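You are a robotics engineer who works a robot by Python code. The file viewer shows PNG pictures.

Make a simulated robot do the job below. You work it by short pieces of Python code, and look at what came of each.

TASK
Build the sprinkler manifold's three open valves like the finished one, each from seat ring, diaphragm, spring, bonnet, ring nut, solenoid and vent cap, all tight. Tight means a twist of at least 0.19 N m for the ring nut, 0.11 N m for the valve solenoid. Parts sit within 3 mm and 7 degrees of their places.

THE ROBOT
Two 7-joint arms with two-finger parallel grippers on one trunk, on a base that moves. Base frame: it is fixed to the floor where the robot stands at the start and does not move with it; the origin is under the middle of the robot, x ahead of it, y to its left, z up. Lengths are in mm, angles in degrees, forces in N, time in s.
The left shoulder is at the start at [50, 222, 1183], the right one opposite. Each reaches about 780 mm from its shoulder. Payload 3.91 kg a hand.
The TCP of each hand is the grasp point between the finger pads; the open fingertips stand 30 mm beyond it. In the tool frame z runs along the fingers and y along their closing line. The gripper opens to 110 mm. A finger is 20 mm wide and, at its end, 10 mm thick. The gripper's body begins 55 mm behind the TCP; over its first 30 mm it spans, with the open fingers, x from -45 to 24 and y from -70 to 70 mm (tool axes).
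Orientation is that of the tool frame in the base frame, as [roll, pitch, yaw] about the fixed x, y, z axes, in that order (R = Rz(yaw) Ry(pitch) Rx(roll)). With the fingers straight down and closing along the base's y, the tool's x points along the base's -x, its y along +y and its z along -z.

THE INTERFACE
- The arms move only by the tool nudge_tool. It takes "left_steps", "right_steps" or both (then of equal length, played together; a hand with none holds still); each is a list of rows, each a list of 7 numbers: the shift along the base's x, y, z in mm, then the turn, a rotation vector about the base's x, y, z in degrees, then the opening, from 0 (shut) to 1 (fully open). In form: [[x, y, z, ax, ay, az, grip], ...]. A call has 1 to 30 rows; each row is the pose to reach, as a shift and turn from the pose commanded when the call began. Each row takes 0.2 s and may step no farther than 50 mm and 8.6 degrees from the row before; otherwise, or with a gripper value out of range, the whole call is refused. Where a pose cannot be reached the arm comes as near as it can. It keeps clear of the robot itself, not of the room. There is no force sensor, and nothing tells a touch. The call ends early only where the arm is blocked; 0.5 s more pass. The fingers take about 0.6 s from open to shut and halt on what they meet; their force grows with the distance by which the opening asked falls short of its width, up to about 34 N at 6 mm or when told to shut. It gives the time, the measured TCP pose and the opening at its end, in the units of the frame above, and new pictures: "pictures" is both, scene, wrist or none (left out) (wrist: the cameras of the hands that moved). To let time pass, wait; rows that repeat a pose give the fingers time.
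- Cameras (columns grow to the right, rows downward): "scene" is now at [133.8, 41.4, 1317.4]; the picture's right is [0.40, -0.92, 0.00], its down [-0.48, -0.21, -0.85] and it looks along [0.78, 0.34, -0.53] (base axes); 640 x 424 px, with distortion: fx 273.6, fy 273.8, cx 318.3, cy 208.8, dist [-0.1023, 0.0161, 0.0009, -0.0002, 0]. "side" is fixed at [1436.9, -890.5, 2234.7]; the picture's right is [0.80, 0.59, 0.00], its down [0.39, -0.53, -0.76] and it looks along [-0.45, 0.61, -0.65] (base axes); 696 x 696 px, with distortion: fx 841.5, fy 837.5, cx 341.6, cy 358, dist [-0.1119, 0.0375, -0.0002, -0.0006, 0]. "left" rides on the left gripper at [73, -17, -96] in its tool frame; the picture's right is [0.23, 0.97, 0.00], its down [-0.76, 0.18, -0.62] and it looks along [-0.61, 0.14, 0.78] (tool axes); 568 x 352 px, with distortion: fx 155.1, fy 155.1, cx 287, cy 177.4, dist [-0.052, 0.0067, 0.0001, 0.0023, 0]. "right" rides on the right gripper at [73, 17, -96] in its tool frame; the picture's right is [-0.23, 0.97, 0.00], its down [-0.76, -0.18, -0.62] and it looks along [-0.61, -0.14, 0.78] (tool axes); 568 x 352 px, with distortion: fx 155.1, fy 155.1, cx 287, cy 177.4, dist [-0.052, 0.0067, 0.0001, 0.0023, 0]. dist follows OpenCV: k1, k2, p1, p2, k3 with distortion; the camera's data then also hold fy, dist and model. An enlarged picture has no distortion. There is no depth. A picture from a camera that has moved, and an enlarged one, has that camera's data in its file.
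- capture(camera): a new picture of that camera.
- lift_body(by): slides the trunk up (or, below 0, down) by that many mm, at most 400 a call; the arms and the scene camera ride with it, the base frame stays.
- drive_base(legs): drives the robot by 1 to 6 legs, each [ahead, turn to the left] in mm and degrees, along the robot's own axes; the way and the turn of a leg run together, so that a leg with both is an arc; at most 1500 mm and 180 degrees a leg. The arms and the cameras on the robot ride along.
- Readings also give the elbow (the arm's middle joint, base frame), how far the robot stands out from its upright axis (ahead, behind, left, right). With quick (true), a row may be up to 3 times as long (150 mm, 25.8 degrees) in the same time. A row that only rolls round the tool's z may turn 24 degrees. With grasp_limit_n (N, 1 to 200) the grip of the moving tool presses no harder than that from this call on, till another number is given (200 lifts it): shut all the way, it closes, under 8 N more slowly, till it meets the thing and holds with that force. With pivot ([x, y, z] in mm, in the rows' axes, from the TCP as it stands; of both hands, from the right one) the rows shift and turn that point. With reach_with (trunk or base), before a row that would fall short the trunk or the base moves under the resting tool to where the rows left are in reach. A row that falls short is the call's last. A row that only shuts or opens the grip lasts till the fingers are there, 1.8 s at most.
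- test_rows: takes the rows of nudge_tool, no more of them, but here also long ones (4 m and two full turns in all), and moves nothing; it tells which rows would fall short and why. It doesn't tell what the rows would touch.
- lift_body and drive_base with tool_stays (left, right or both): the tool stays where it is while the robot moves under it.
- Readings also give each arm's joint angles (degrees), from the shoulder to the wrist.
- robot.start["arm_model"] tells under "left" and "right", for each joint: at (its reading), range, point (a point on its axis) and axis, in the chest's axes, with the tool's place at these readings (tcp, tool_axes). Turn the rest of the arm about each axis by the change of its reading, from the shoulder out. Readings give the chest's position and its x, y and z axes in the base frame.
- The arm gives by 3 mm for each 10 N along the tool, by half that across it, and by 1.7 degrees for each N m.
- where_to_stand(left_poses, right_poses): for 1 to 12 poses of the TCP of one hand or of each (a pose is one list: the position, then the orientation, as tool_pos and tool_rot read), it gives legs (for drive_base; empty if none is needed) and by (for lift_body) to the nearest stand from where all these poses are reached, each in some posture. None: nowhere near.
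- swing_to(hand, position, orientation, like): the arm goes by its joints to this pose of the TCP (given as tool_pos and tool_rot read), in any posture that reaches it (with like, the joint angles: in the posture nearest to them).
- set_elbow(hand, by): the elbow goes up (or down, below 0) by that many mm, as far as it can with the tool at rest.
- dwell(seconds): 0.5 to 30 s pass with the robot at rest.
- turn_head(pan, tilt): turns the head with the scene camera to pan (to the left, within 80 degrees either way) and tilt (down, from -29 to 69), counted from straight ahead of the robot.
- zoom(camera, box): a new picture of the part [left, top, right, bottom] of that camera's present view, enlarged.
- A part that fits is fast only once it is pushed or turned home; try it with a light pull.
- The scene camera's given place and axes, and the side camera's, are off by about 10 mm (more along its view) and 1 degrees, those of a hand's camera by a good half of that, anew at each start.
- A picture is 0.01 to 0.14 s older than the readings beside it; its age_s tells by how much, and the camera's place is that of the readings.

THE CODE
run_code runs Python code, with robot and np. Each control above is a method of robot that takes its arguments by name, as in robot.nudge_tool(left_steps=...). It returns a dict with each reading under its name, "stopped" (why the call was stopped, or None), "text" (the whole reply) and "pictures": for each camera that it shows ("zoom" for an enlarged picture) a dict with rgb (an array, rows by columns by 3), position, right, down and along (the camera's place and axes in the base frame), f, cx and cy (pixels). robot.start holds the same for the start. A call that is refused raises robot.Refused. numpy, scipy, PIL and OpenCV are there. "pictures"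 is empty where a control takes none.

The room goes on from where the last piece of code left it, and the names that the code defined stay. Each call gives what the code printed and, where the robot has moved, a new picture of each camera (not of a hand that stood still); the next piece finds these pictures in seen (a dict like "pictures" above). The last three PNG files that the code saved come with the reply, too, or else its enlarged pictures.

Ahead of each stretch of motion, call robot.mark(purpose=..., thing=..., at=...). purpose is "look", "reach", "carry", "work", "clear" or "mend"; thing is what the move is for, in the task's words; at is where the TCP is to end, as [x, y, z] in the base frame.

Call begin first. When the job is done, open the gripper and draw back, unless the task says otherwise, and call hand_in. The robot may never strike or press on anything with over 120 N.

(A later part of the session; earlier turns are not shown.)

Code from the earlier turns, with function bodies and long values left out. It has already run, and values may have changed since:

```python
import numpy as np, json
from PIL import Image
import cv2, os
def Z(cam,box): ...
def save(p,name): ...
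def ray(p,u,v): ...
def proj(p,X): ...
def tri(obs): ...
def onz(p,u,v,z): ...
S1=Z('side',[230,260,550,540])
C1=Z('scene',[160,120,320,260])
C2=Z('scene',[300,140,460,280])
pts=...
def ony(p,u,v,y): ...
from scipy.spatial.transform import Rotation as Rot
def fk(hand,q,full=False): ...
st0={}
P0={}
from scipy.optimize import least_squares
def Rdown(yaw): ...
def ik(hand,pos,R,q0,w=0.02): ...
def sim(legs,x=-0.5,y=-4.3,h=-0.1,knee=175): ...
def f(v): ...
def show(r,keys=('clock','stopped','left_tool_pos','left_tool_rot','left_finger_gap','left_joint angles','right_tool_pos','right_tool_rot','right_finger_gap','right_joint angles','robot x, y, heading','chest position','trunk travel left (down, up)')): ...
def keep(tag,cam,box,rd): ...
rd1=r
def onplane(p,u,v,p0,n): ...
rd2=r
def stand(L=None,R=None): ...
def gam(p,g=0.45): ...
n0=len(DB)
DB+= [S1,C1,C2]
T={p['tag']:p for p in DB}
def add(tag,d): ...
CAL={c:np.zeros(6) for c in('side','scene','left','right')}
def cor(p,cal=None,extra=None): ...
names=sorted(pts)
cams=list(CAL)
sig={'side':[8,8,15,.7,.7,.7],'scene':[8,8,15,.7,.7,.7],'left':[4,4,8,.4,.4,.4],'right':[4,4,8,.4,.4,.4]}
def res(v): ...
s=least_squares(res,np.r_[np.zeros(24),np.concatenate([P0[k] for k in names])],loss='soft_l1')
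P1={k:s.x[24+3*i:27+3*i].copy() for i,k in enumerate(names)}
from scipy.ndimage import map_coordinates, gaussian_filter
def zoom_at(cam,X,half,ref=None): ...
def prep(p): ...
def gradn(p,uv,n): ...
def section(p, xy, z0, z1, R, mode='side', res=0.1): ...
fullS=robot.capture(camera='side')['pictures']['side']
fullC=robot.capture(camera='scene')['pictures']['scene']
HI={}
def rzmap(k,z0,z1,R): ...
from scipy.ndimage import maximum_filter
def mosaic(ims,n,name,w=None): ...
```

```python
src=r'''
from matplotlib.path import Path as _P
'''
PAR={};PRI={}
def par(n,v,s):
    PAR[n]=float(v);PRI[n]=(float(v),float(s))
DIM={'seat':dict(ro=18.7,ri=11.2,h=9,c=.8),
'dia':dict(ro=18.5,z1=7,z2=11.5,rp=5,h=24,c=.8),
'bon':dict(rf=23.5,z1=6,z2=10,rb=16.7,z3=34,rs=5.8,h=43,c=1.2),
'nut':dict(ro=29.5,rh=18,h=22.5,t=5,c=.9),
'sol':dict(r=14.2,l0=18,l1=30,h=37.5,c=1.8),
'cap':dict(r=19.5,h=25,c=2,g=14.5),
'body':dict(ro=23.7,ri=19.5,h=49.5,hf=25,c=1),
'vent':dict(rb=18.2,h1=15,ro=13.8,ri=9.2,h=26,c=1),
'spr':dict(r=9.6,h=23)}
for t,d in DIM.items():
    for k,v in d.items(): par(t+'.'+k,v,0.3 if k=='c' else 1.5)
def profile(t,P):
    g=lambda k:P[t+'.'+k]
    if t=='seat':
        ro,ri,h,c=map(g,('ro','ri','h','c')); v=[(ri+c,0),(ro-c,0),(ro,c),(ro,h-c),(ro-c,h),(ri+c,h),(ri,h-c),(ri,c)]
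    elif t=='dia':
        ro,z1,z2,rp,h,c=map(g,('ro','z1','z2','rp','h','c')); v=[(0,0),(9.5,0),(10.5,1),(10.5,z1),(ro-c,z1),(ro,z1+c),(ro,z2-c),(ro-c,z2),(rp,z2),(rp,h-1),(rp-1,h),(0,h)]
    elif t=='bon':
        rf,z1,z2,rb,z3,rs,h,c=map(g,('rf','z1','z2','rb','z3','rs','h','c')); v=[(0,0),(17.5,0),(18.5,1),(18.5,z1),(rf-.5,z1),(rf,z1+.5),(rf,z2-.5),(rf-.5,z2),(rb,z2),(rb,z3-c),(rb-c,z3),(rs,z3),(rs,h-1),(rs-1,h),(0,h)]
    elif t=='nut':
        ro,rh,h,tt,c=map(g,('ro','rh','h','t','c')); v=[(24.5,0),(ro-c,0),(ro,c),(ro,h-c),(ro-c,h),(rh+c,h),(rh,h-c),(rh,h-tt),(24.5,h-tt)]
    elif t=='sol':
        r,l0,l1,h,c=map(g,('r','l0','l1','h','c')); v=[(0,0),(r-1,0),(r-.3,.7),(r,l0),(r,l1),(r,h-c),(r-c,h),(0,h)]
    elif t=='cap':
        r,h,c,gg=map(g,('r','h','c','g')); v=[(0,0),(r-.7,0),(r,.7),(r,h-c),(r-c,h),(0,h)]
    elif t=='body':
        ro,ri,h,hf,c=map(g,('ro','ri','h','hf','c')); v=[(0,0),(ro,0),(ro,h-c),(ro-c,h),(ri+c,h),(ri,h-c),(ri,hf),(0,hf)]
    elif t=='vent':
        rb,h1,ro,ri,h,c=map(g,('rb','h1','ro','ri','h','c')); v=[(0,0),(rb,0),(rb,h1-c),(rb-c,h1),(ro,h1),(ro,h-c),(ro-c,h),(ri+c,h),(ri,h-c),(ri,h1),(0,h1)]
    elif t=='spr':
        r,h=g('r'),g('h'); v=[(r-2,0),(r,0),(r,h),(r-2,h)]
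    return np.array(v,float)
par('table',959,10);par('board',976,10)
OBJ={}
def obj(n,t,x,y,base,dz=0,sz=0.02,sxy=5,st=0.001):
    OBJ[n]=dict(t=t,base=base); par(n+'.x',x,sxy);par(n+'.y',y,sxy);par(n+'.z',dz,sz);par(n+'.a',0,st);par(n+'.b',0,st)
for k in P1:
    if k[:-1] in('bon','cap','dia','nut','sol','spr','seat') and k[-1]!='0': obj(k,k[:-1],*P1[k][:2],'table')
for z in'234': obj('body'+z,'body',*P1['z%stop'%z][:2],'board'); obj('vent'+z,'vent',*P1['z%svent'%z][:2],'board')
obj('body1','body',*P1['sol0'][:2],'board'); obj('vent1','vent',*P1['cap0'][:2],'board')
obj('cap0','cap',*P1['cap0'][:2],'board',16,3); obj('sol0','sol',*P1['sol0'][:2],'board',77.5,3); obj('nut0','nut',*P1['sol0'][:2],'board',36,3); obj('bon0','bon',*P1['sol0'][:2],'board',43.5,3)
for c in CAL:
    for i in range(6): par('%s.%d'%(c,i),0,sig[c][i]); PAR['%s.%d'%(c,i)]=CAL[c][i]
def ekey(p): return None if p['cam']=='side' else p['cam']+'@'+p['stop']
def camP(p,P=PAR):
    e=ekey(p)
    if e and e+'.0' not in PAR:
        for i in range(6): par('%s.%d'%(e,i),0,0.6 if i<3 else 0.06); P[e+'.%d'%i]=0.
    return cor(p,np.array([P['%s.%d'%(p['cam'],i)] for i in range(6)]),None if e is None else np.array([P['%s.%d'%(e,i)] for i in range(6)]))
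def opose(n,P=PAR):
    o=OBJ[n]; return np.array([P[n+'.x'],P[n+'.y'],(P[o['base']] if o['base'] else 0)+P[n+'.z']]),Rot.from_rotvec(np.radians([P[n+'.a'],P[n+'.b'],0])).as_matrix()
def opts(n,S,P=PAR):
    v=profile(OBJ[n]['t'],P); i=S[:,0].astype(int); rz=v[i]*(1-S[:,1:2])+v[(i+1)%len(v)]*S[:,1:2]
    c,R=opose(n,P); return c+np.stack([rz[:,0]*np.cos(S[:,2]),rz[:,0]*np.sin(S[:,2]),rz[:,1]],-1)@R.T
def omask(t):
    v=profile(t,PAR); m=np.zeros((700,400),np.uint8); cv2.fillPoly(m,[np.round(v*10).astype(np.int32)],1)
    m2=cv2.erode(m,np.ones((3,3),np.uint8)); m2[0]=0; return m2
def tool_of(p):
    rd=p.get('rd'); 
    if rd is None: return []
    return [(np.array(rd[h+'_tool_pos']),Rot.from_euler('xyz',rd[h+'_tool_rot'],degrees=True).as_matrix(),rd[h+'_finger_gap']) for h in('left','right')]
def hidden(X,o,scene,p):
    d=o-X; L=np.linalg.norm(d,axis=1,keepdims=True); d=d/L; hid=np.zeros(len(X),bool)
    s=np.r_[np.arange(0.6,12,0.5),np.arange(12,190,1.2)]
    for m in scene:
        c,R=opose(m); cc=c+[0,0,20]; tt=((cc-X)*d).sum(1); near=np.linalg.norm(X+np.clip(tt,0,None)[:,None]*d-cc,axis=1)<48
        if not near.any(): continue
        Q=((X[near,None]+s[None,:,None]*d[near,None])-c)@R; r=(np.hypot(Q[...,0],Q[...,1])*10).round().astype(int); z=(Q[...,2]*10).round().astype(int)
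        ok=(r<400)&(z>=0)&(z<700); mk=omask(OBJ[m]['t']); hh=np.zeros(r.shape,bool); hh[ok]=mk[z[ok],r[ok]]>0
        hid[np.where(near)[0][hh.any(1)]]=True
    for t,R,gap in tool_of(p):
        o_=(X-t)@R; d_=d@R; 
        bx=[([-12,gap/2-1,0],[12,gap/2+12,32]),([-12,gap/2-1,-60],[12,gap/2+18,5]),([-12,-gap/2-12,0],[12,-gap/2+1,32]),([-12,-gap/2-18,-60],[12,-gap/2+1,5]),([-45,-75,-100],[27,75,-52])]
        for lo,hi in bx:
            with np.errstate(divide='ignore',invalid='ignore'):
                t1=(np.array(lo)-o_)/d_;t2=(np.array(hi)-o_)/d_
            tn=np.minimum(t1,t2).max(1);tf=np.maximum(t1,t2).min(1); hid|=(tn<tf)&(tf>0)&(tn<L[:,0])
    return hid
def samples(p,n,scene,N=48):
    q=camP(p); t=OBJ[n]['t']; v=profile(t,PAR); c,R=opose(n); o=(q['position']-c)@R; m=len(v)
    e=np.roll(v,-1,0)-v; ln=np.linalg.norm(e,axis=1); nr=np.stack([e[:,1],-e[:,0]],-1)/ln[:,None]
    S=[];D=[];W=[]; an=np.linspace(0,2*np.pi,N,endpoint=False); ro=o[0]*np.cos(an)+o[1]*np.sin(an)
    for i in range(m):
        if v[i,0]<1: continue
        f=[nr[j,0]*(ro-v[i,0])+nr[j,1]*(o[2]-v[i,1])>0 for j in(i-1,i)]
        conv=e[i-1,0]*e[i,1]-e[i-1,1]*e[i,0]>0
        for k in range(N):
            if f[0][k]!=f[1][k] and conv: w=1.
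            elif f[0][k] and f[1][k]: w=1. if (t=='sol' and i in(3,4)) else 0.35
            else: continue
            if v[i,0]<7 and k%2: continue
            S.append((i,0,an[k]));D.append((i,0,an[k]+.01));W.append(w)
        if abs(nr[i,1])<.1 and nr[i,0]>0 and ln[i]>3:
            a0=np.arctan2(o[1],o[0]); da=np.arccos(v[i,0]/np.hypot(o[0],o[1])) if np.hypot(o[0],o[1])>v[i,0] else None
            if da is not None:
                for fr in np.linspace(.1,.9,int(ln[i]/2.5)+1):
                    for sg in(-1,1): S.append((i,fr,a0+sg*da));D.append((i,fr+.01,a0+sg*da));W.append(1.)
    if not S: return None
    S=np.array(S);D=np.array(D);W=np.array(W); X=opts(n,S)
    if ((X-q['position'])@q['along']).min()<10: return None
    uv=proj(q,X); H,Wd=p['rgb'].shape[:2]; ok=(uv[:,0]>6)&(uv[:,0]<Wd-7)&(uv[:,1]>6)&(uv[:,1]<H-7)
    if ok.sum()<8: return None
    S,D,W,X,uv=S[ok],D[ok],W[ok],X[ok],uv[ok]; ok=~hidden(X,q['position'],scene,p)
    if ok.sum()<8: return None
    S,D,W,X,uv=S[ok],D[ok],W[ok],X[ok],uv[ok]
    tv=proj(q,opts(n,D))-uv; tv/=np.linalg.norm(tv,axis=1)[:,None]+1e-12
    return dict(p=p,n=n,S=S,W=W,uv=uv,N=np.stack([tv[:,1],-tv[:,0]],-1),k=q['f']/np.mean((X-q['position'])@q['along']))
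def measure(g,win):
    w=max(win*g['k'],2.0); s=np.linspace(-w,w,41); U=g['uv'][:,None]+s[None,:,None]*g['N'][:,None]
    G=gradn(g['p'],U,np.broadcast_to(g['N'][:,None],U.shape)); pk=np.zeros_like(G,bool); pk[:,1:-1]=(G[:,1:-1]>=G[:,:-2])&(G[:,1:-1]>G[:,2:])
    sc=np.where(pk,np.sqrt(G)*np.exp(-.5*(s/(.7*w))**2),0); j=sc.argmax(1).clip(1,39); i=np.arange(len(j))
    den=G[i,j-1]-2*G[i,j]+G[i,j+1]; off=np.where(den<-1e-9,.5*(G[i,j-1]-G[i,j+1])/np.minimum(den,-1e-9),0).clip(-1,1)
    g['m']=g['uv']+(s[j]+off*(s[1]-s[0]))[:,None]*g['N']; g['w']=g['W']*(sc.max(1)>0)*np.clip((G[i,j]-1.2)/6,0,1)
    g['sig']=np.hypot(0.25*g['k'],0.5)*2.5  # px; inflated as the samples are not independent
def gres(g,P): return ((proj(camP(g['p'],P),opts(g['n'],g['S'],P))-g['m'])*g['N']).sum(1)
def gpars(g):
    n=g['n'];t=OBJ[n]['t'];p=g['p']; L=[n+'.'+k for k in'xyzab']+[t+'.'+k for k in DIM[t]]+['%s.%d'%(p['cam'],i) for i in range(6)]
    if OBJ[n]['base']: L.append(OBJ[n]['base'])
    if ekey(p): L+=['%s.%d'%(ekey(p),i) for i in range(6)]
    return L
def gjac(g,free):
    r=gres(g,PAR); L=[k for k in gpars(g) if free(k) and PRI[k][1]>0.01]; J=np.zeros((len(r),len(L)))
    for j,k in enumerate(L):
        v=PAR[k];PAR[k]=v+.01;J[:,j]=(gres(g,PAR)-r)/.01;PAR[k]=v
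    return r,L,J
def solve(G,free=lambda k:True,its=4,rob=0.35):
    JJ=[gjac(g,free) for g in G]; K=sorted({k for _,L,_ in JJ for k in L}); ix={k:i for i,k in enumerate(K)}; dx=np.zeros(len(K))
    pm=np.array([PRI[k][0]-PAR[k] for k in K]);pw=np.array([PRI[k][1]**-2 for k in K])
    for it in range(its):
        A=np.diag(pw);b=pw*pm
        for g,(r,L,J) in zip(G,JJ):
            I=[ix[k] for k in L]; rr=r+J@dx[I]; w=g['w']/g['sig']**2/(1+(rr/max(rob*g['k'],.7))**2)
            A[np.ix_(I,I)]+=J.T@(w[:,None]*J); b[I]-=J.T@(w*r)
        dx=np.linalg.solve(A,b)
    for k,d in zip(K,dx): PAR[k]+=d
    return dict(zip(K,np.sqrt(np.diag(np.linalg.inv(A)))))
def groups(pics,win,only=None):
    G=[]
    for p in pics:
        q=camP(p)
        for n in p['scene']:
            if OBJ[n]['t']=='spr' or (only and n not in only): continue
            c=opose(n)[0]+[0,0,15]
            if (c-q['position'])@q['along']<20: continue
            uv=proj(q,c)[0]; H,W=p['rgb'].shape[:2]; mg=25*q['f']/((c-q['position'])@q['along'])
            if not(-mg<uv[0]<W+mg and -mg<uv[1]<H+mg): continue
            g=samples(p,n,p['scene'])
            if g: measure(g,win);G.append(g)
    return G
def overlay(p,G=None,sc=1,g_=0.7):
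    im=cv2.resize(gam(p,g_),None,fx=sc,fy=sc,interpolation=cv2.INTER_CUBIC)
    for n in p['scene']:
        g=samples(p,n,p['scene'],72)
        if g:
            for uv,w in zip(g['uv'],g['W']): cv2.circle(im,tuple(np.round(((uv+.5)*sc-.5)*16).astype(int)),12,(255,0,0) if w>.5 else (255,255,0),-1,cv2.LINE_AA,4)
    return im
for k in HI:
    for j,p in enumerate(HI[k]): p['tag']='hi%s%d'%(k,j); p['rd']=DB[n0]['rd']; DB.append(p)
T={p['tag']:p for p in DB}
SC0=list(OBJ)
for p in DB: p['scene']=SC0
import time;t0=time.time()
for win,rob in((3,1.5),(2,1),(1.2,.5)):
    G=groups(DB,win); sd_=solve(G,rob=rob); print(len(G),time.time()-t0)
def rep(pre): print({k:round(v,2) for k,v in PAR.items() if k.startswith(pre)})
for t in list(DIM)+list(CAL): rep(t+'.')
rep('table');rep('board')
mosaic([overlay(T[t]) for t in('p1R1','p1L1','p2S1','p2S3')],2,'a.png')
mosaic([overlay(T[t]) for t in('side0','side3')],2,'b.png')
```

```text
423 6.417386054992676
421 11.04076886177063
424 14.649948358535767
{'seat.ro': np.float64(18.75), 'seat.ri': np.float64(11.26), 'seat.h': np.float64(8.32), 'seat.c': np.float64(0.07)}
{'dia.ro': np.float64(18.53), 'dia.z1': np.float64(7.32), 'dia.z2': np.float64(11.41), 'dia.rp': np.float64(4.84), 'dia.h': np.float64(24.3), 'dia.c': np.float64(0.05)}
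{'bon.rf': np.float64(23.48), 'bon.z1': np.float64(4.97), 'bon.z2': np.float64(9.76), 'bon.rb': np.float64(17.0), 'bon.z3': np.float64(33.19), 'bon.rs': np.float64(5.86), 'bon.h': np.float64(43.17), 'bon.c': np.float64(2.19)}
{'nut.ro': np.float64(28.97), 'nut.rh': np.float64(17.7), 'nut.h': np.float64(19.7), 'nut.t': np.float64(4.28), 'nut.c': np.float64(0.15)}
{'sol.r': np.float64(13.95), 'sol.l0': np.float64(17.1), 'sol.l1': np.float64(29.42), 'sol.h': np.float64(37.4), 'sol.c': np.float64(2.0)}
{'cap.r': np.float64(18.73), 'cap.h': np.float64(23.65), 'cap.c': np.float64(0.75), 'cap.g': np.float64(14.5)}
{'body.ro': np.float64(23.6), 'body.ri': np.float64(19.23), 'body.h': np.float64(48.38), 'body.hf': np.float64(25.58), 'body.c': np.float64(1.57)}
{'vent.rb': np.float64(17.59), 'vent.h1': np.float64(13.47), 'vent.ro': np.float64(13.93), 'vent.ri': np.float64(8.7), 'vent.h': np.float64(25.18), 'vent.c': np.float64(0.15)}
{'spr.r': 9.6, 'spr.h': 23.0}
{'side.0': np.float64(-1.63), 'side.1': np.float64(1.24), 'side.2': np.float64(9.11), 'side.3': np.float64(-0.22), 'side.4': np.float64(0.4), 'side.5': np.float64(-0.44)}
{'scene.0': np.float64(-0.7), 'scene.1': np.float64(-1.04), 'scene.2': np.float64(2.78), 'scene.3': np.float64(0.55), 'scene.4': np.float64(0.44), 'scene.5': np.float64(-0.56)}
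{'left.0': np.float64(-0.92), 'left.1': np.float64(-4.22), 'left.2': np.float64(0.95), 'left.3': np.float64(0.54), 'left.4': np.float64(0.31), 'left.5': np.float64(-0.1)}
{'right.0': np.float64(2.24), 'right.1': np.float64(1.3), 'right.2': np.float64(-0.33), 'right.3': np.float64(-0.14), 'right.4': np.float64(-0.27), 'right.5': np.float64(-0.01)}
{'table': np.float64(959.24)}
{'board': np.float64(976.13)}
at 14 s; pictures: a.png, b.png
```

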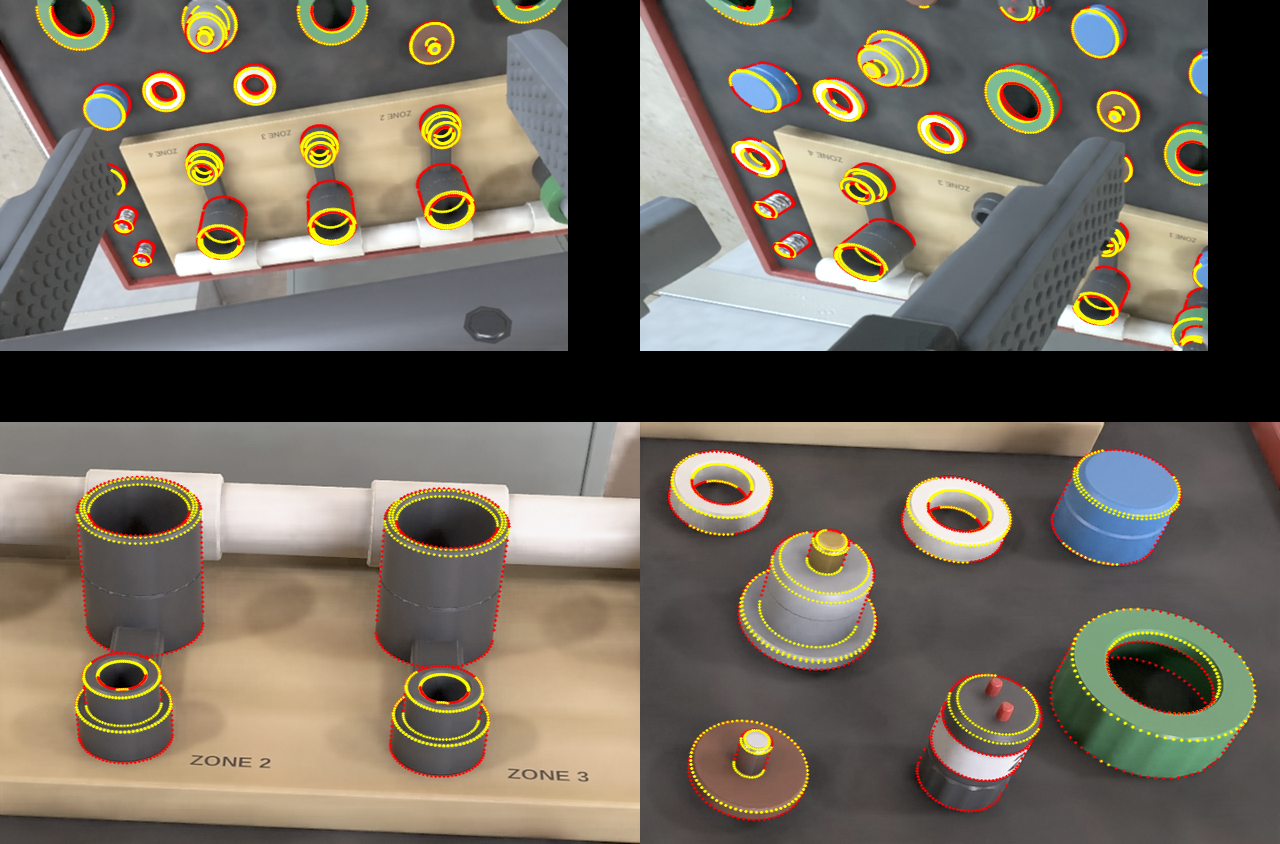

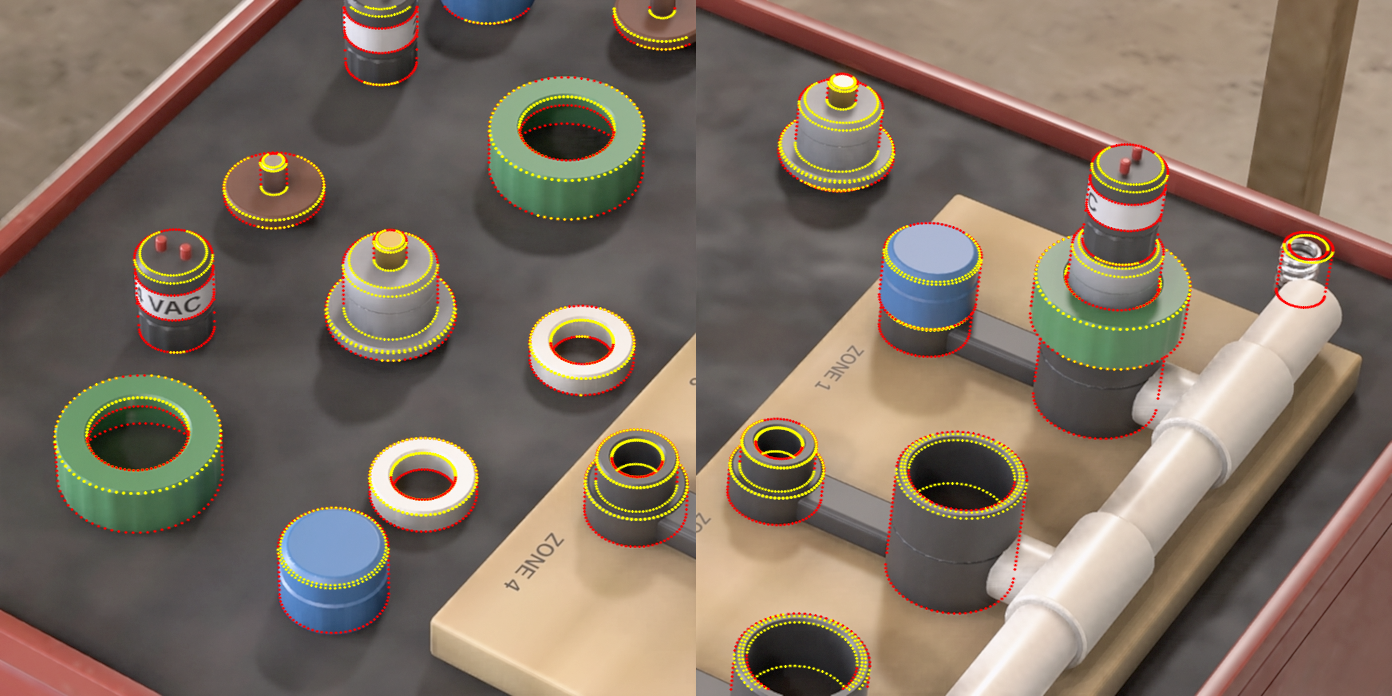

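```python
for k,v in {'seat.c':.8,'dia.c':.8,'nut.c':.9,'cap.c':1.8,'vent.c':1,'body.c':1,'bon.c':1.6,'sol.c':1.8}.items(): par(k,v,0.005)
PAR['seat.h']=9;PAR['nut.h']=20.5;PAR['nut.ro']=29.5;PAR['cap.h']=24.5;PAR['cap.r']=19.3;PAR['vent.h']=25.7
for win,rob in((1.2,.5),(1,.35),(.8,.3)):
    G=groups(DB,win); sd_=solve(G,rob=rob)
def rep(pre): print(pre,{k[len(pre):]:round(float(v),2) for k,v in PAR.items() if k.startswith(pre)})
for t in list(DIM)+list(CAL): rep(t+'.')
rep('table');rep('board')
for n in OBJ: print(n,opose(n)[0],end='; ')
for c in CAL: CAL[c]=np.array([PAR['%s.%d'%(c,i)] for i in range(6)])
f1=dict(Z('right',[165,140,265,225]));f2=dict(Z('right',[335,115,435,200]))
def toolT(rd,h): return np.array(rd[h+'_tool_pos']),Rot.from_euler('xyz',rd[h+'_tool_rot'],degrees=True).as_matrix()
def fing_overlay(p,rd,h,sc=2):
    t,R=toolT(rd,h); q=cor(p); g=rd[h+'_finger_gap']/2; im=cv2.resize(gam(p,.55),None,fx=sc,fy=sc,interpolation=cv2.INTER_CUBIC)
    for s in(-1,1):
        for L in([(-10,s*g,-55),(-10,s*g,30),(10,s*g,30),(10,s*g,-55)],[(10,s*g,30),(10,s*(g+10),30),(10,s*(g+10),0)]):
            uv=proj(q,np.array(L)@R.T+t); cv2.polylines(im,[np.round(((uv+.5)*sc-.5)*16).astype(np.int32)],False,(255,0,0),1,cv2.LINE_AA,4)
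    return im
f1['cam']=f2['cam']='right'
mosaic([fing_overlay(f,rd2,'right') for f in(f1,f2)],1,'a.png')
f3=dict(Z('side',[275,190,345,265]));f3['cam']='side'
Image.fromarray(fing_overlay(f3,rd2,'right',1)).save('b.png')
print(f1['position'],rd2['right_tool_pos'])
```

```text
seat. {'ro': 18.79, 'ri': 11.25, 'h': 9.6, 'c': 0.8}
dia. {'ro': 18.57, 'z1': 6.95, 'z2': 12.53, 'rp': 4.9, 'h': 24.65, 'c': 0.8}
bon. {'rf': 23.49, 'z1': 5.31, 'z2': 10.19, 'rb': 16.96, 'z3': 33.18, 'rs': 5.82, 'h': 43.6, 'c': 1.6}
nut. {'ro': 29.17, 'rh': 17.74, 'h': 20.77, 't': 5.02, 'c': 0.9}
sol. {'r': 13.94, 'l0': 17.28, 'l1': 29.64, 'h': 37.57, 'c': 1.8}
cap. {'r': 18.81, 'h': 24.8, 'c': 1.8, 'g': 14.5}
body. {'ro': 23.69, 'ri': 19.18, 'h': 47.78, 'hf': 26.05, 'c': 1.0}
vent. {'rb': 17.73, 'h1': 13.48, 'ro': 13.91, 'ri': 8.75, 'h': 25.93, 'c': 1.0}
spr. {'r': 9.6, 'h': 23.0}
side. {'0': -3.39, '1': -1.18, '2': 6.68, '3': -0.29, '4': 0.46, '5': -0.51}
scene. {'0': -0.62, '1': -0.64, '2': 2.11, '3': 0.62, '4': 0.43, '5': -0.58}
left. {'0': -0.57, '1': -4.25, '2': 0.12, '3': 0.48, '4': 0.31, '5': -0.11}
right. {'0': 1.95, '1': 1.19, '2': -1.06, '3': -0.21, '4': -0.24, '5': -0.0}
table {'': 959.03}
board {'': 976.66}
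bonA [549.17 542.4  959.04]; bonB [652.59 547.76 959.03]; bonC [628.91 144.88 959.03]; capA [547.92 415.44 959.03]; capB [545.31 315.62 959.03]; capC [693.71  28.69 959.03]; diaA [612.99 337.79 959.03]; diaB [673.17 337.7  959.03]; diaC [556.18 168.47 959.04]; nutA [632.46 416.24 959.04]; nutB [629.27 252.59 959.04]; nutC [603.7   32.92 959.04]; seat1 [694.   173.09 959.03]; seat2 [689.04  85.25 959.03]; seat3 [783.24  -6.88 959.04]; solA [532.4  475.44 959.04]; solB [537.27 257.9  959.03]; solC [567.4   97.5  959.03]; spr1 [844.37 590.   959.03]; spr2 [834.69  -1.57 959.03]; spr3 [888.3    2.63 959.03]; body2 [825.53 348.36 976.66]; vent2 [751.02 344.79 976.67]; body3 [831.13 230.94 976.66]; vent3 [756.63 227.42 976.66]; body4 [836.69 113.57 976.66]; vent4 [762.19 110.05 976.66]; body1 [819.97 465.65 976.66]; vent1 [745.49 462.15 976.66]; cap0 [745.51 462.01 990.78]; sol0 [ 820.05  465.68 1053.36]; nut0 [ 820.07  465.66 1015.43]; bon0 [ 820.03  465.69 1020.4 ]; [ 469.   241.6 1429.3] [544.0, 230.5, 1334.0]
at 14 s; pictures: a.png, b.png
```

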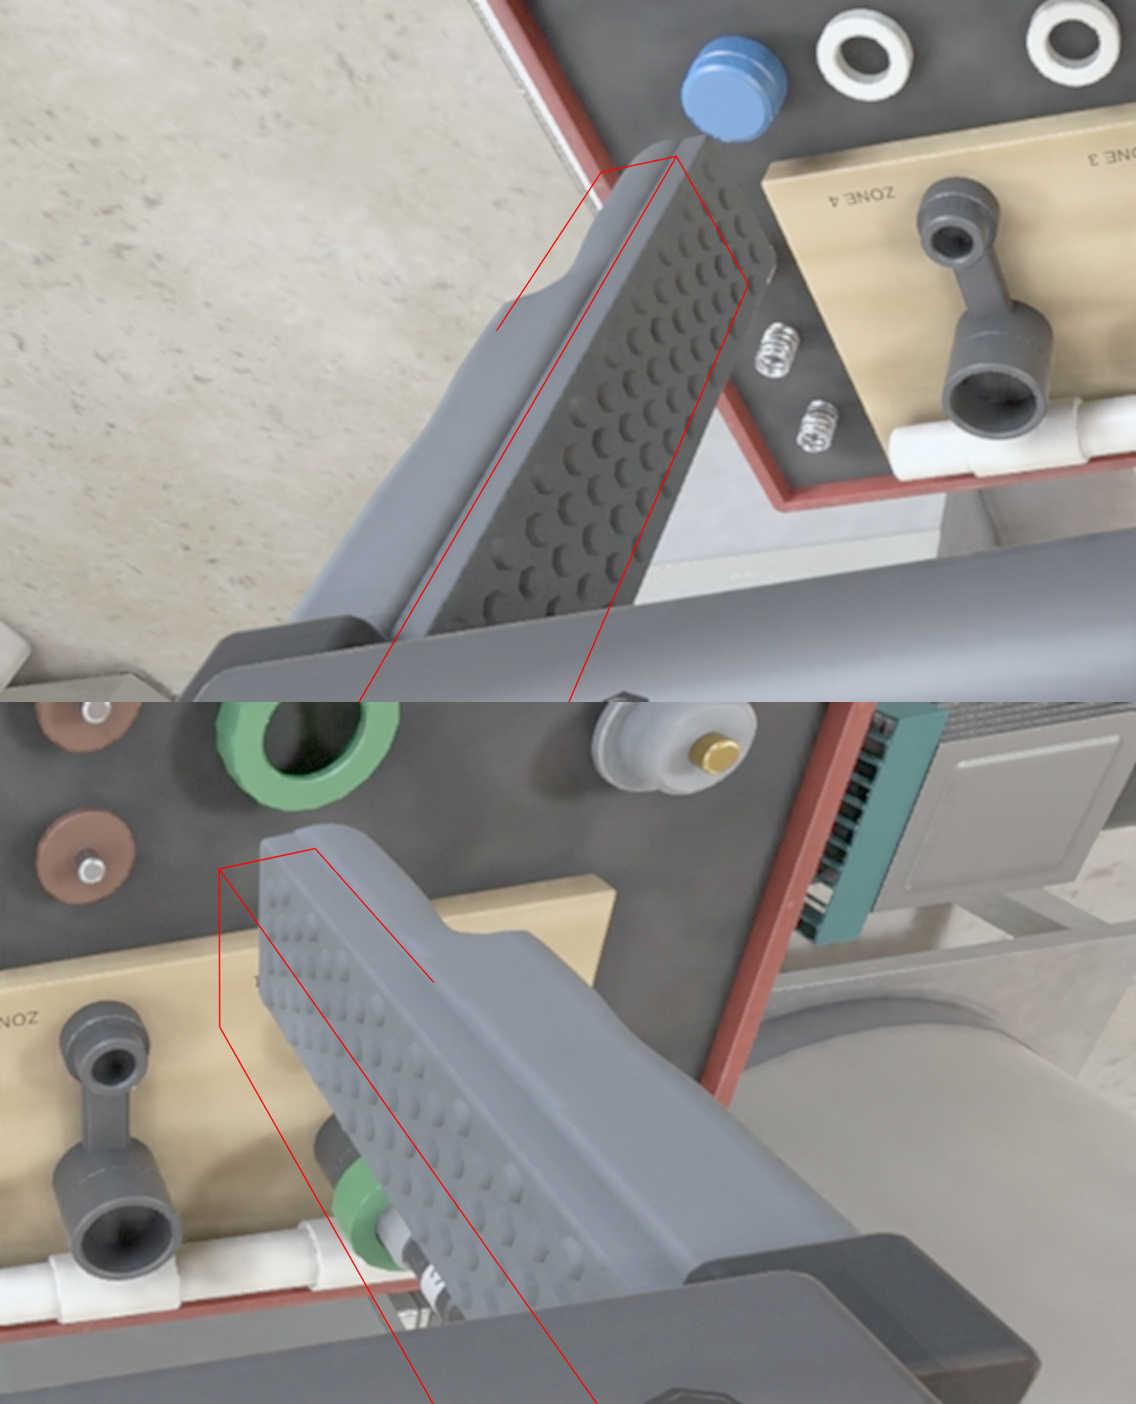

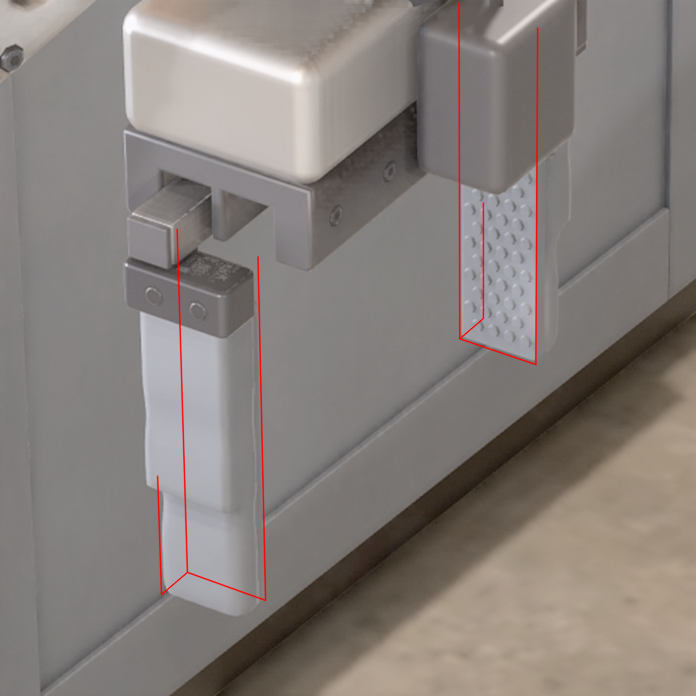

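```python
MOUNT={}
for h,s in(('left',-1),('right',1)):
    al=np.array([-73,-17*s,96.]);al/=np.linalg.norm(al); rt=np.cross(al,[0,0,1.]);rt/=np.linalg.norm(rt); dn=np.cross(al,rt)
    MOUNT[h]=(np.array([73,17*s,-96.]),np.stack([rt,dn,al],1)); print(h,MOUNT[h][1].T)
def tool_from_cam(p):
    t,R=MOUNT[p['cam']]; Rc=np.stack([p['right'],p['down'],p['along']],1); Rt=Rc@R.T
    return p['position']-Rt@t,Rt
for h in('left','right'):
    for p,rd in((dict(robot.start['pictures'][h],cam=h),robot.start),(T['p1L1' if h=='left' else 'p1R1'],rd1),(dict(robot.capture(camera=h)['pictures'][h],cam=h),rd2)):
        t,R=tool_from_cam(p); print(h,t,rd[h+'_tool_pos'],Rot.from_matrix(R).as_euler('xyz',degrees=True),rd[h+'_tool_rot'])
print(robot.capture(camera='right')['text'])
Image.fromarray(np.vstack([cv2.resize(gam(f,.6),None,fx=2,fy=2,interpolation=cv2.INTER_CUBIC) for f in(f1,f2)])).save('a.png')
```

```text
left [[ 0.23  0.97 -0.  ]
 [-0.77  0.18 -0.62]
 [-0.6   0.14  0.79]]
right [[-0.23  0.97  0.  ]
 [-0.77 -0.18 -0.62]
 [-0.6  -0.14  0.79]]
left [ 343.78  214.66 1299.92] [342.1, 214.5, 1299.4] [ 179.88    0.53 -179.96] [-180.0, 0.0, -180.0]
left [ 462.5   481.51 1349.57] [460.8, 481.5, 1348.7] [ 179.87    0.65 -174.52] [179.9, 0.0, -174.5]
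left [ 462.2   482.32 1348.94] [459.3, 482.0, 1349.6] [ 179.8     0.54 -174.52] [179.9, 0.0, -174.4]
right [ 401.98  -44.28 1284.24] [400.8, -44.6, 1284.8] [-179.82    0.54  179.94] [179.9, 0.0, -180.0]
right [ 544.5   230.02 1334.58] [542.9, 229.8, 1334.2] [-179.87    0.5  -174.73] [180.0, -0.1, -174.7]
right [ 544.24  231.62 1334.06] [544.0, 230.5, 1334.0] [-179.94    0.58 -174.54] [180.0, -0.1, -174.6]
taken
at 14 s; pictures: a.png
```

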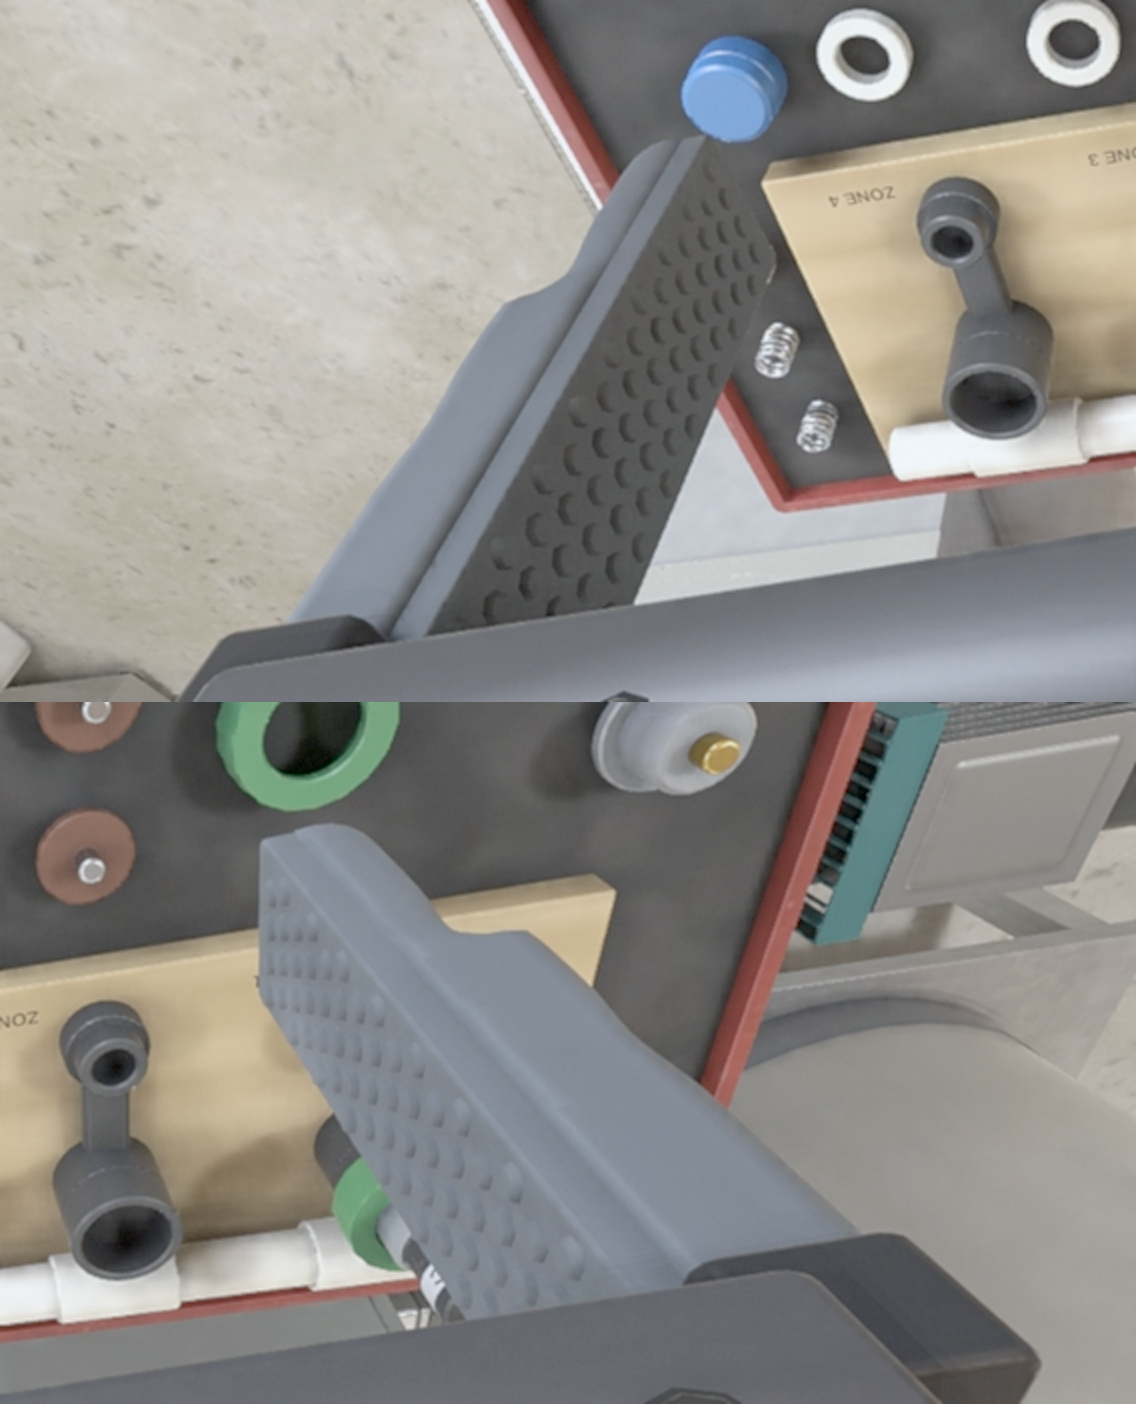

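```python
for h,s in(('left',-1),('right',1)):
    al=np.array([-0.6066,-0.1422*s,0.7822]);al/=np.linalg.norm(al); rt=np.cross([0,0,1.],al);rt/=-np.linalg.norm(rt); dn=np.cross(al,rt)
    MOUNT[h]=(np.array([72.5,17*s,-95.7]),np.stack([rt,dn,al],1))
    D=[]
    for p,rd in((dict(robot.start['pictures'][h],cam=h),robot.start),(T['p1L1' if h=='left' else 'p1R1'],rd1),(dict(robot.capture(camera=h)['pictures'][h],cam=h),rd2)):
        t,R=tool_from_cam(p); print(h,t-rd[h+'_tool_pos'],Rot.from_matrix(R).as_euler('xyz',degrees=True),rd[h+'_tool_rot'])
def intool(p,P=PAR):
    q=dict(p); t,R=MOUNT[p['cam']]; q['position']=t; q['right'],q['down'],q['along']=R.T
    return cor(q,np.array([P['%s.%d'%(p['cam'],i)] for i in range(6)]))
def linefit(p,a,b,win=3):
    a=np.array(a,float);b=np.array(b,float); d=(b-a)/np.linalg.norm(b-a); n=np.array([d[1],-d[0]]); fr=np.linspace(0,1,40)
    best=max(((gradn(p,a+o1*n+fr[:,None]*(b+o2*n-a-o1*n),np.tile(n,(40,1))).mean(),o1,o2) for o1 in np.arange(-win,win+.1,.25) for o2 in np.arange(-win,win+.1,.25)))
    return a+best[1]*n,b+best[2]*n,best
FL=[]
for p,off,y,Ls in((f1,0,-55,[((706,143),(430,633),'n'),((772,275),(634,602),'f'),((718,148),(770,248),'t')]),(f2,702,55,[((280,865),(625,1288),'n'),((268,1004),(467,1320),'f'),((260,855),(260,980),'t')])):
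    for a_,b_,k in Ls:
        A,B,bb=linefit(p,(a_[0]/2-.25,(a_[1]-off)/2-.25),(b_[0]/2-.25,(b_[1]-off)/2-.25),2); print(k,np.round(bb,2))
        L={'n':[(10,y,-30),(10,y,30)],'f':[(-10,y,-30),(-10,y,30)],'t':[(-10,y,30),(10,y,30)]}[k]
        FL.append((p,np.array(L,float),np.array([A,B])))
def fres(P,FL):
    o=[]
    for p,L,AB in FL:
        uv=proj(intool(p,P),L); d=uv[1]-uv[0]; d/=np.linalg.norm(d); o+=list((AB-uv[0])@[d[1],-d[0]])
    return np.array(o)
def ff(v,w):
    P=dict(PAR); P.update({'right.%d'%i:v[i] for i in range(6)}); return np.r_[fres(P,FL),(v[3:]-CAL['right'][3:])/w]
for w in(.05,.3,3):
    s=least_squares(ff,CAL['right'],args=(w,)); print(w,s.x,s.fun)
```

```text
left [ 0.3  -0.16  0.09] [-180.     -0.01  179.96] [-180.0, 0.0, -180.0]
left [ 0.36 -0.43  0.43] [ 180.      0.11 -174.6 ] [179.9, 0.0, -174.5]
left [ 1.55 -0.12 -1.09] [ 179.92   -0.   -174.6 ] [179.9, 0.0, -174.4]
right [-0.2   0.64 -0.99] [-179.95   -0.   -179.98] [179.9, 0.0, -180.0]
right [ 0.19  0.41 -0.05] [-179.99   -0.04 -174.65] [180.0, -0.1, -174.7]
right [-1.16  1.31 -0.38] [ 179.93    0.03 -174.46] [180.0, -0.1, -174.6]
n [22.98 -1.75 -1.75]
f [38.76 -1.25 -0.25]
t [ 4.63 -0.5   1.25]
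n [ 5.64  0.   -1.  ]
f [15.41 -1.75 -0.25]
t [25.26 -0.75 -0.75]
0.05 [-0.96  3.02 -0.77 -0.23 -0.24 -0.  ] [-0.58 -1.27  1.39  1.76  0.44 -0.59  1.    1.36 -1.34 -2.02  0.36 -0.56 -0.31 -0.06  0.03]
0.3 [-0.83  2.76 -0.74 -0.37 -0.28  0.05] [-0.9  -1.02  1.2   1.83  0.35 -0.53  1.4   0.97 -0.96 -2.02  0.32 -0.57 -0.53 -0.14  0.18]
3 [-0.7   2.65 -0.73 -0.43 -0.33  0.09] [-1.   -0.94  1.16  1.88  0.27 -0.53  1.59  0.8  -0.75 -1.99  0.24 -0.6  -0.07 -0.03  0.03]
at 14 s; pictures: none, as the robot has not moved
```

```python
for i,(v,sg) in enumerate(zip((-0.9,2.9,-0.75),(.4,.4,.8))): par('right.%d'%i,v,sg)
def avgpose(p,rd):
    # the tool reading and the camera's place carry their own noise: take the mean
    if p['cam'] in('left','right') and not p.get('avg'):
        t,R=toolT(rd,p['cam']); m,Rm=MOUNT[p['cam']]
        p['position']=(np.array(p['position'])+t+R@m)/2
        Ra=Rot.from_matrix([np.stack([p['right'],p['down'],p['along']],1),R@Rm]).mean().as_matrix(); p['right'],p['down'],p['along']=Ra.T; p['avg']=True
    return p
for p in DB:
    if 'rd' in p: avgpose(p,p['rd'])
for win,rob in((1,.35),(.8,.3)):
    G=groups(DB,win); sd_=solve(G,rob=rob)
for t in CAL: rep(t+'.'); CAL[t]=np.array([PAR['%s.%d'%(t,i)] for i in range(6)])
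rep('table'); print([opose(n)[0] for n in('body2','body3','body4','seat3')])
robot.mark(purpose='reach',thing='sprinkler manifold',at=[443,498,1334])
r=robot.drive_base(legs=[[0,42]]); show(r)
r=robot.turn_head(pan=-45,tilt=47); print(r['text']); RD=r
```

```text
side. {'0': -2.58, '1': -1.3, '2': 6.7, '3': -0.29, '4': 0.44, '5': -0.52}
scene. {'0': 0.03, '1': -1.57, '2': 2.25, '3': 0.62, '4': 0.41, '5': -0.59}
left. {'0': -1.22, '1': -3.37, '2': -0.01, '3': 0.45, '4': 0.24, '5': -0.13}
right. {'0': -0.88, '1': 2.75, '2': -1.16, '3': -0.38, '4': -0.24, '5': 0.04}
table {'': 959.78}
[array([826.03, 348.13, 977.42]), array([831.68, 230.78, 977.42]), array([837.28, 113.46, 977.42]), array([783.91,  -6.96, 959.79])]
clock 16.9
stopped None
left_tool_pos [213.2, 633.1, 1348.8]
left_tool_rot [-180.0, 0.0, -132.5]
left_finger_gap 109.8
left_joint angles [140.9, 45.5, -96.3, 95.6, -49.5, 115.2, -122.6]
right_tool_pos [442.6, 503.3, 1333.7]
right_tool_rot [179.9, 0.0, -132.5]
right_finger_gap 110.0
right_joint angles [123.5, 14.7, -80.4, 74.5, 118.9, -114.2, 69.0]
robot x, y, heading [137.9, 236.0, 47.4]
chest position [139.0, 235.0, 1232.1]
trunk travel left (down, up) [-475.0, 7.0]
clock: 18.4
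left_tool_pos: [212.0, 632.8, 1349.2]
left_tool_rot: [-180.0, 0.0, -132.3]
left_finger_gap: 109.8
left_joint angles: [140.9, 45.6, -96.3, 95.6, -49.5, 115.2, -122.7]
left_elbow: [-39.9, 662.5, 1403.5]
right_tool_pos: [442.1, 503.6, 1333.8]
right_tool_rot: [179.9, 0.0, -132.5]
right_finger_gap: 110.0
right_joint angles: [123.5, 14.7, -80.4, 74.5, 118.9, -114.2, 69.0]
right_elbow: [542.4, 263.6, 1395.1]
trunk travel left (down, up): [-475.0, 7.0]
robot x, y, heading: [137.8, 236.0, 47.5]
stands out: [447.0, 293.0, 486.0, 345.0]
chest position: [139.9, 235.4, 1232.8]
chest axes: [[0.6749, 0.7379, 0.0], [-0.7379, 0.6749, 0.0], [0.0, 0.0, 1.0]]
head pan, tilt: [-44.9, 47.0]
at 18 s; pictures: scene, right, left, side
```

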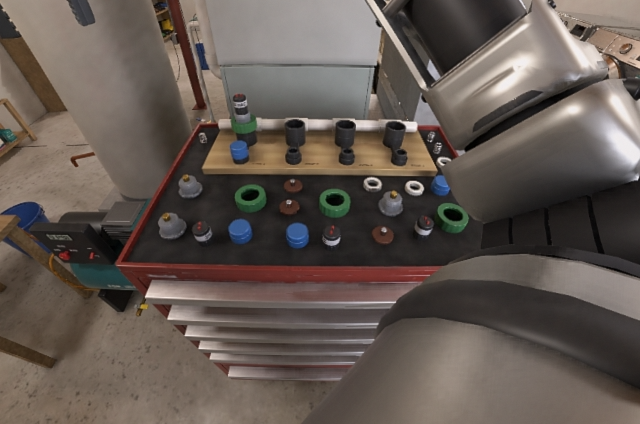

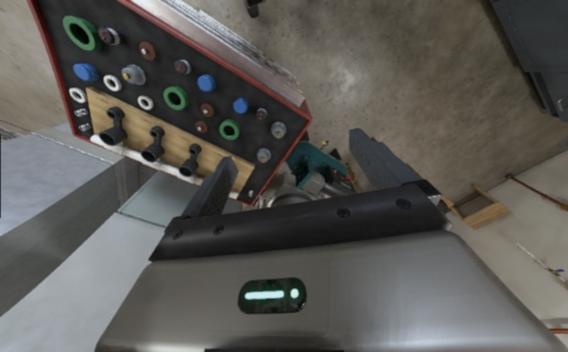

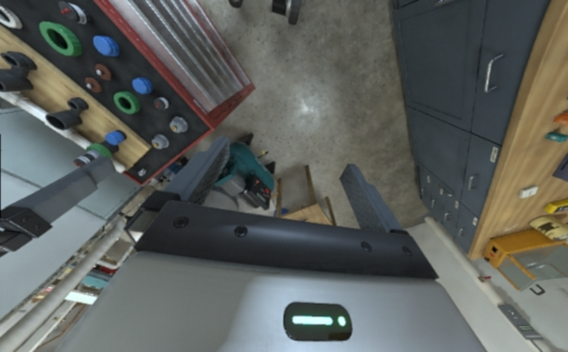

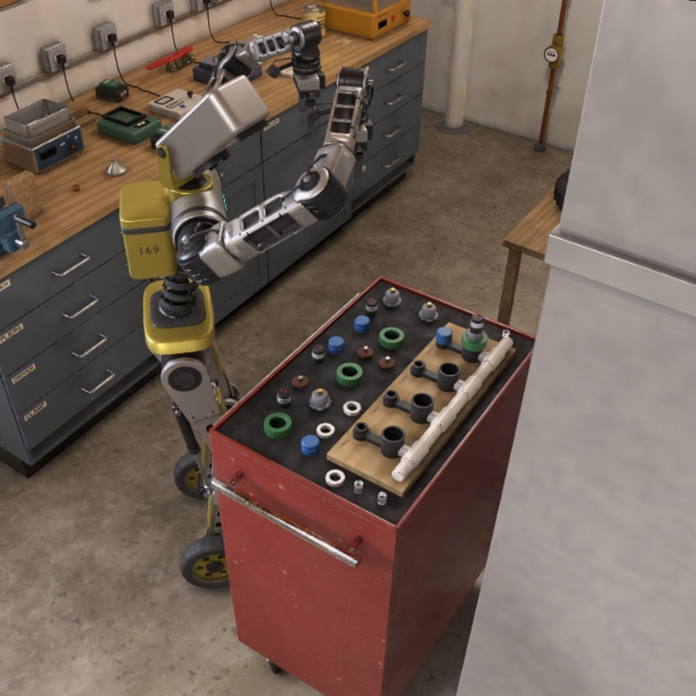

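```python
def syncal():
    for t in CAL: CAL[t]=np.array([PAR['%s.%d'%(t,i)] for i in range(6)])
def clean(rd): return {k:v for k,v in rd.items() if k not in('pictures','text','arm_model')}
NST=[10]
def snap(cam,X,half,stop,rd=None,scene=None):
    rd=RD if rd is None else rd
    p=zoom_at(cam,X,half,fullS if cam=='side' else None); p['rd']=clean(rd); p['stop']=stop; p['scene']=list(SCENE if scene is None else scene); avgpose(p,rd); return p
SCENE=list(SC0)
new=[snap('right',X,90,'p3') for X in([800,170,990],[760,380,990],[600,130,975],[590,420,975])]+[snap('scene',X,80,'p3') for X in([800,170,990],[780,410,1010],[610,200,975],[590,450,975])]+[snap('left',X,120,'p3') for X in([780,380,990],[590,420,975])]
DB+=new
for win,rob in((2,.8),(1,.35),(.8,.3)):
    G=groups(DB,win); sd_=solve(G,rob=rob)
syncal()
for t in CAL: rep(t+'.')
rep('table'); print([opose(n)[0] for n in('body2','body3','body4','seat3')]); rep('right@');rep('scene@')
sc0=cor(dict(robot.start['pictures']['scene'],cam='scene'));sc1=cor(dict(rd1['pictures']['scene'],cam='scene'));sc3=cor(dict(RD['pictures']['scene'],cam='scene'))
print('furnace',tri([(sc0,293,122),(sc1,356,150),(sc3,223,65)]),tri([(sc0,415,136),(sc1,510,177),(sc3,377,67)]))
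s1=cor(S1); print('cart',[onz(s1,*uv,970) for uv in [(326,81),(360,628),(662,212)]],'board',[onz(s1,*uv,977.4) for uv in [(211,466),(374,545),(472,179),(619,237)]])
def test(pos,psi,rd=None):
    rd=RD if rd is None else rd
    t,R=toolT(rd,'right'); cur=(rd['right_tool_rot'][2]-180+180)%360-180
    return robot.test_rows(right_steps=[[*(np.array(pos)-t),0,0,psi-cur,0.5]])['text']
for pos,psi in(([784,-7,1000],45),([837,113,1060],0),([888,3,1000],0),([826,348,1100],0),([556,168,1000],0),([537,258,1000],0),([567,97,1000],0)):
    print(pos,test(pos,psi))
```

```text
side. {'0': -1.97, '1': -0.75, '2': 6.62, '3': -0.28, '4': 0.4, '5': -0.54}
scene. {'0': 0.95, '1': -1.28, '2': 1.91, '3': 0.62, '4': 0.39, '5': -0.62}
left. {'0': -2.58, '1': -3.78, '2': -0.23, '3': 0.4, '4': 0.32, '5': -0.14}
right. {'0': -0.66, '1': 2.77, '2': -1.28, '3': -0.21, '4': -0.31, '5': -0.01}
table {'': 959.77}
[array([825.75, 347.37, 977.44]), array([831.5 , 230.06, 977.43]), array([837.17, 112.78, 977.44]), array([783.88,  -7.65, 959.78])]
right@ {'p1.0': 0.13, 'p1.1': 0.52, 'p1.2': 0.39, 'p1.3': 0.01, 'p1.4': -0.06, 'p1.5': 0.0, 'p3.0': -0.39, 'p3.1': -0.26, 'p3.2': -0.34, 'p3.3': -0.05, 'p3.4': 0.03, 'p3.5': -0.01}
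scene@ {'p1.0': -0.09, 'p1.1': -0.64, 'p1.2': -0.34, 'p1.3': 0.01, 'p1.4': 0.03, 'p1.5': 0.0, 'p2.0': 0.16, 'p2.1': 0.34, 'p2.2': 0.5, 'p2.3': -0.02, 'p2.4': -0.01, 'p2.5': -0.01, 'p0.0': 0.37, 'p0.1': 0.49, 'p0.2': -0.42, 'p0.3': 0.0, 'p0.4': -0.03, 'p0.5': 0.01, 'p3.0': -0.07, 'p3.1': -0.11, 'p3.2': 0.25, 'p3.3': 0.0, 'p3.4': 0.01, 'p3.5': 0.01}
furnace (array([1258.33,  659.37, 1012.48]), [0.4, 4.4, 4.2]) (array([1266.92,  113.22, 1019.17]), [1.2, 5.8, 5.8])
cart [array([473.02, 602.47, 970.  ]), array([952.57, -43.8 , 970.  ]), array([905.03, 623.71, 970.  ])] board [array([741.48,  22.44, 977.4 ]), array([914.69,  34.8 , 977.4 ]), array([713.35, 538.57, 977.4 ]), array([890.43, 548.6 , 977.4 ])]
[784, -7, 1000] every row is in reach
[837, 113, 1060] every row is in reach
[888, 3, 1000] every row is in reach
[826, 348, 1100] every row is in reach
[556, 168, 1000] every row is in reach
[537, 258, 1000] every row is in reach
[567, 97, 1000] right hand would fall short: row 1 (row 1: joint 4 at its end (1 is at the shoulder); short by 135.0 mm and 12.0 degrees; another posture of the arm reaches the last pose; with reach_with the robot looks for a place from which the rows are in reach)
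at 18 s; pictures: scene, side, 147_zoom.png, 149_zoom.png, 151_zoom.png
```

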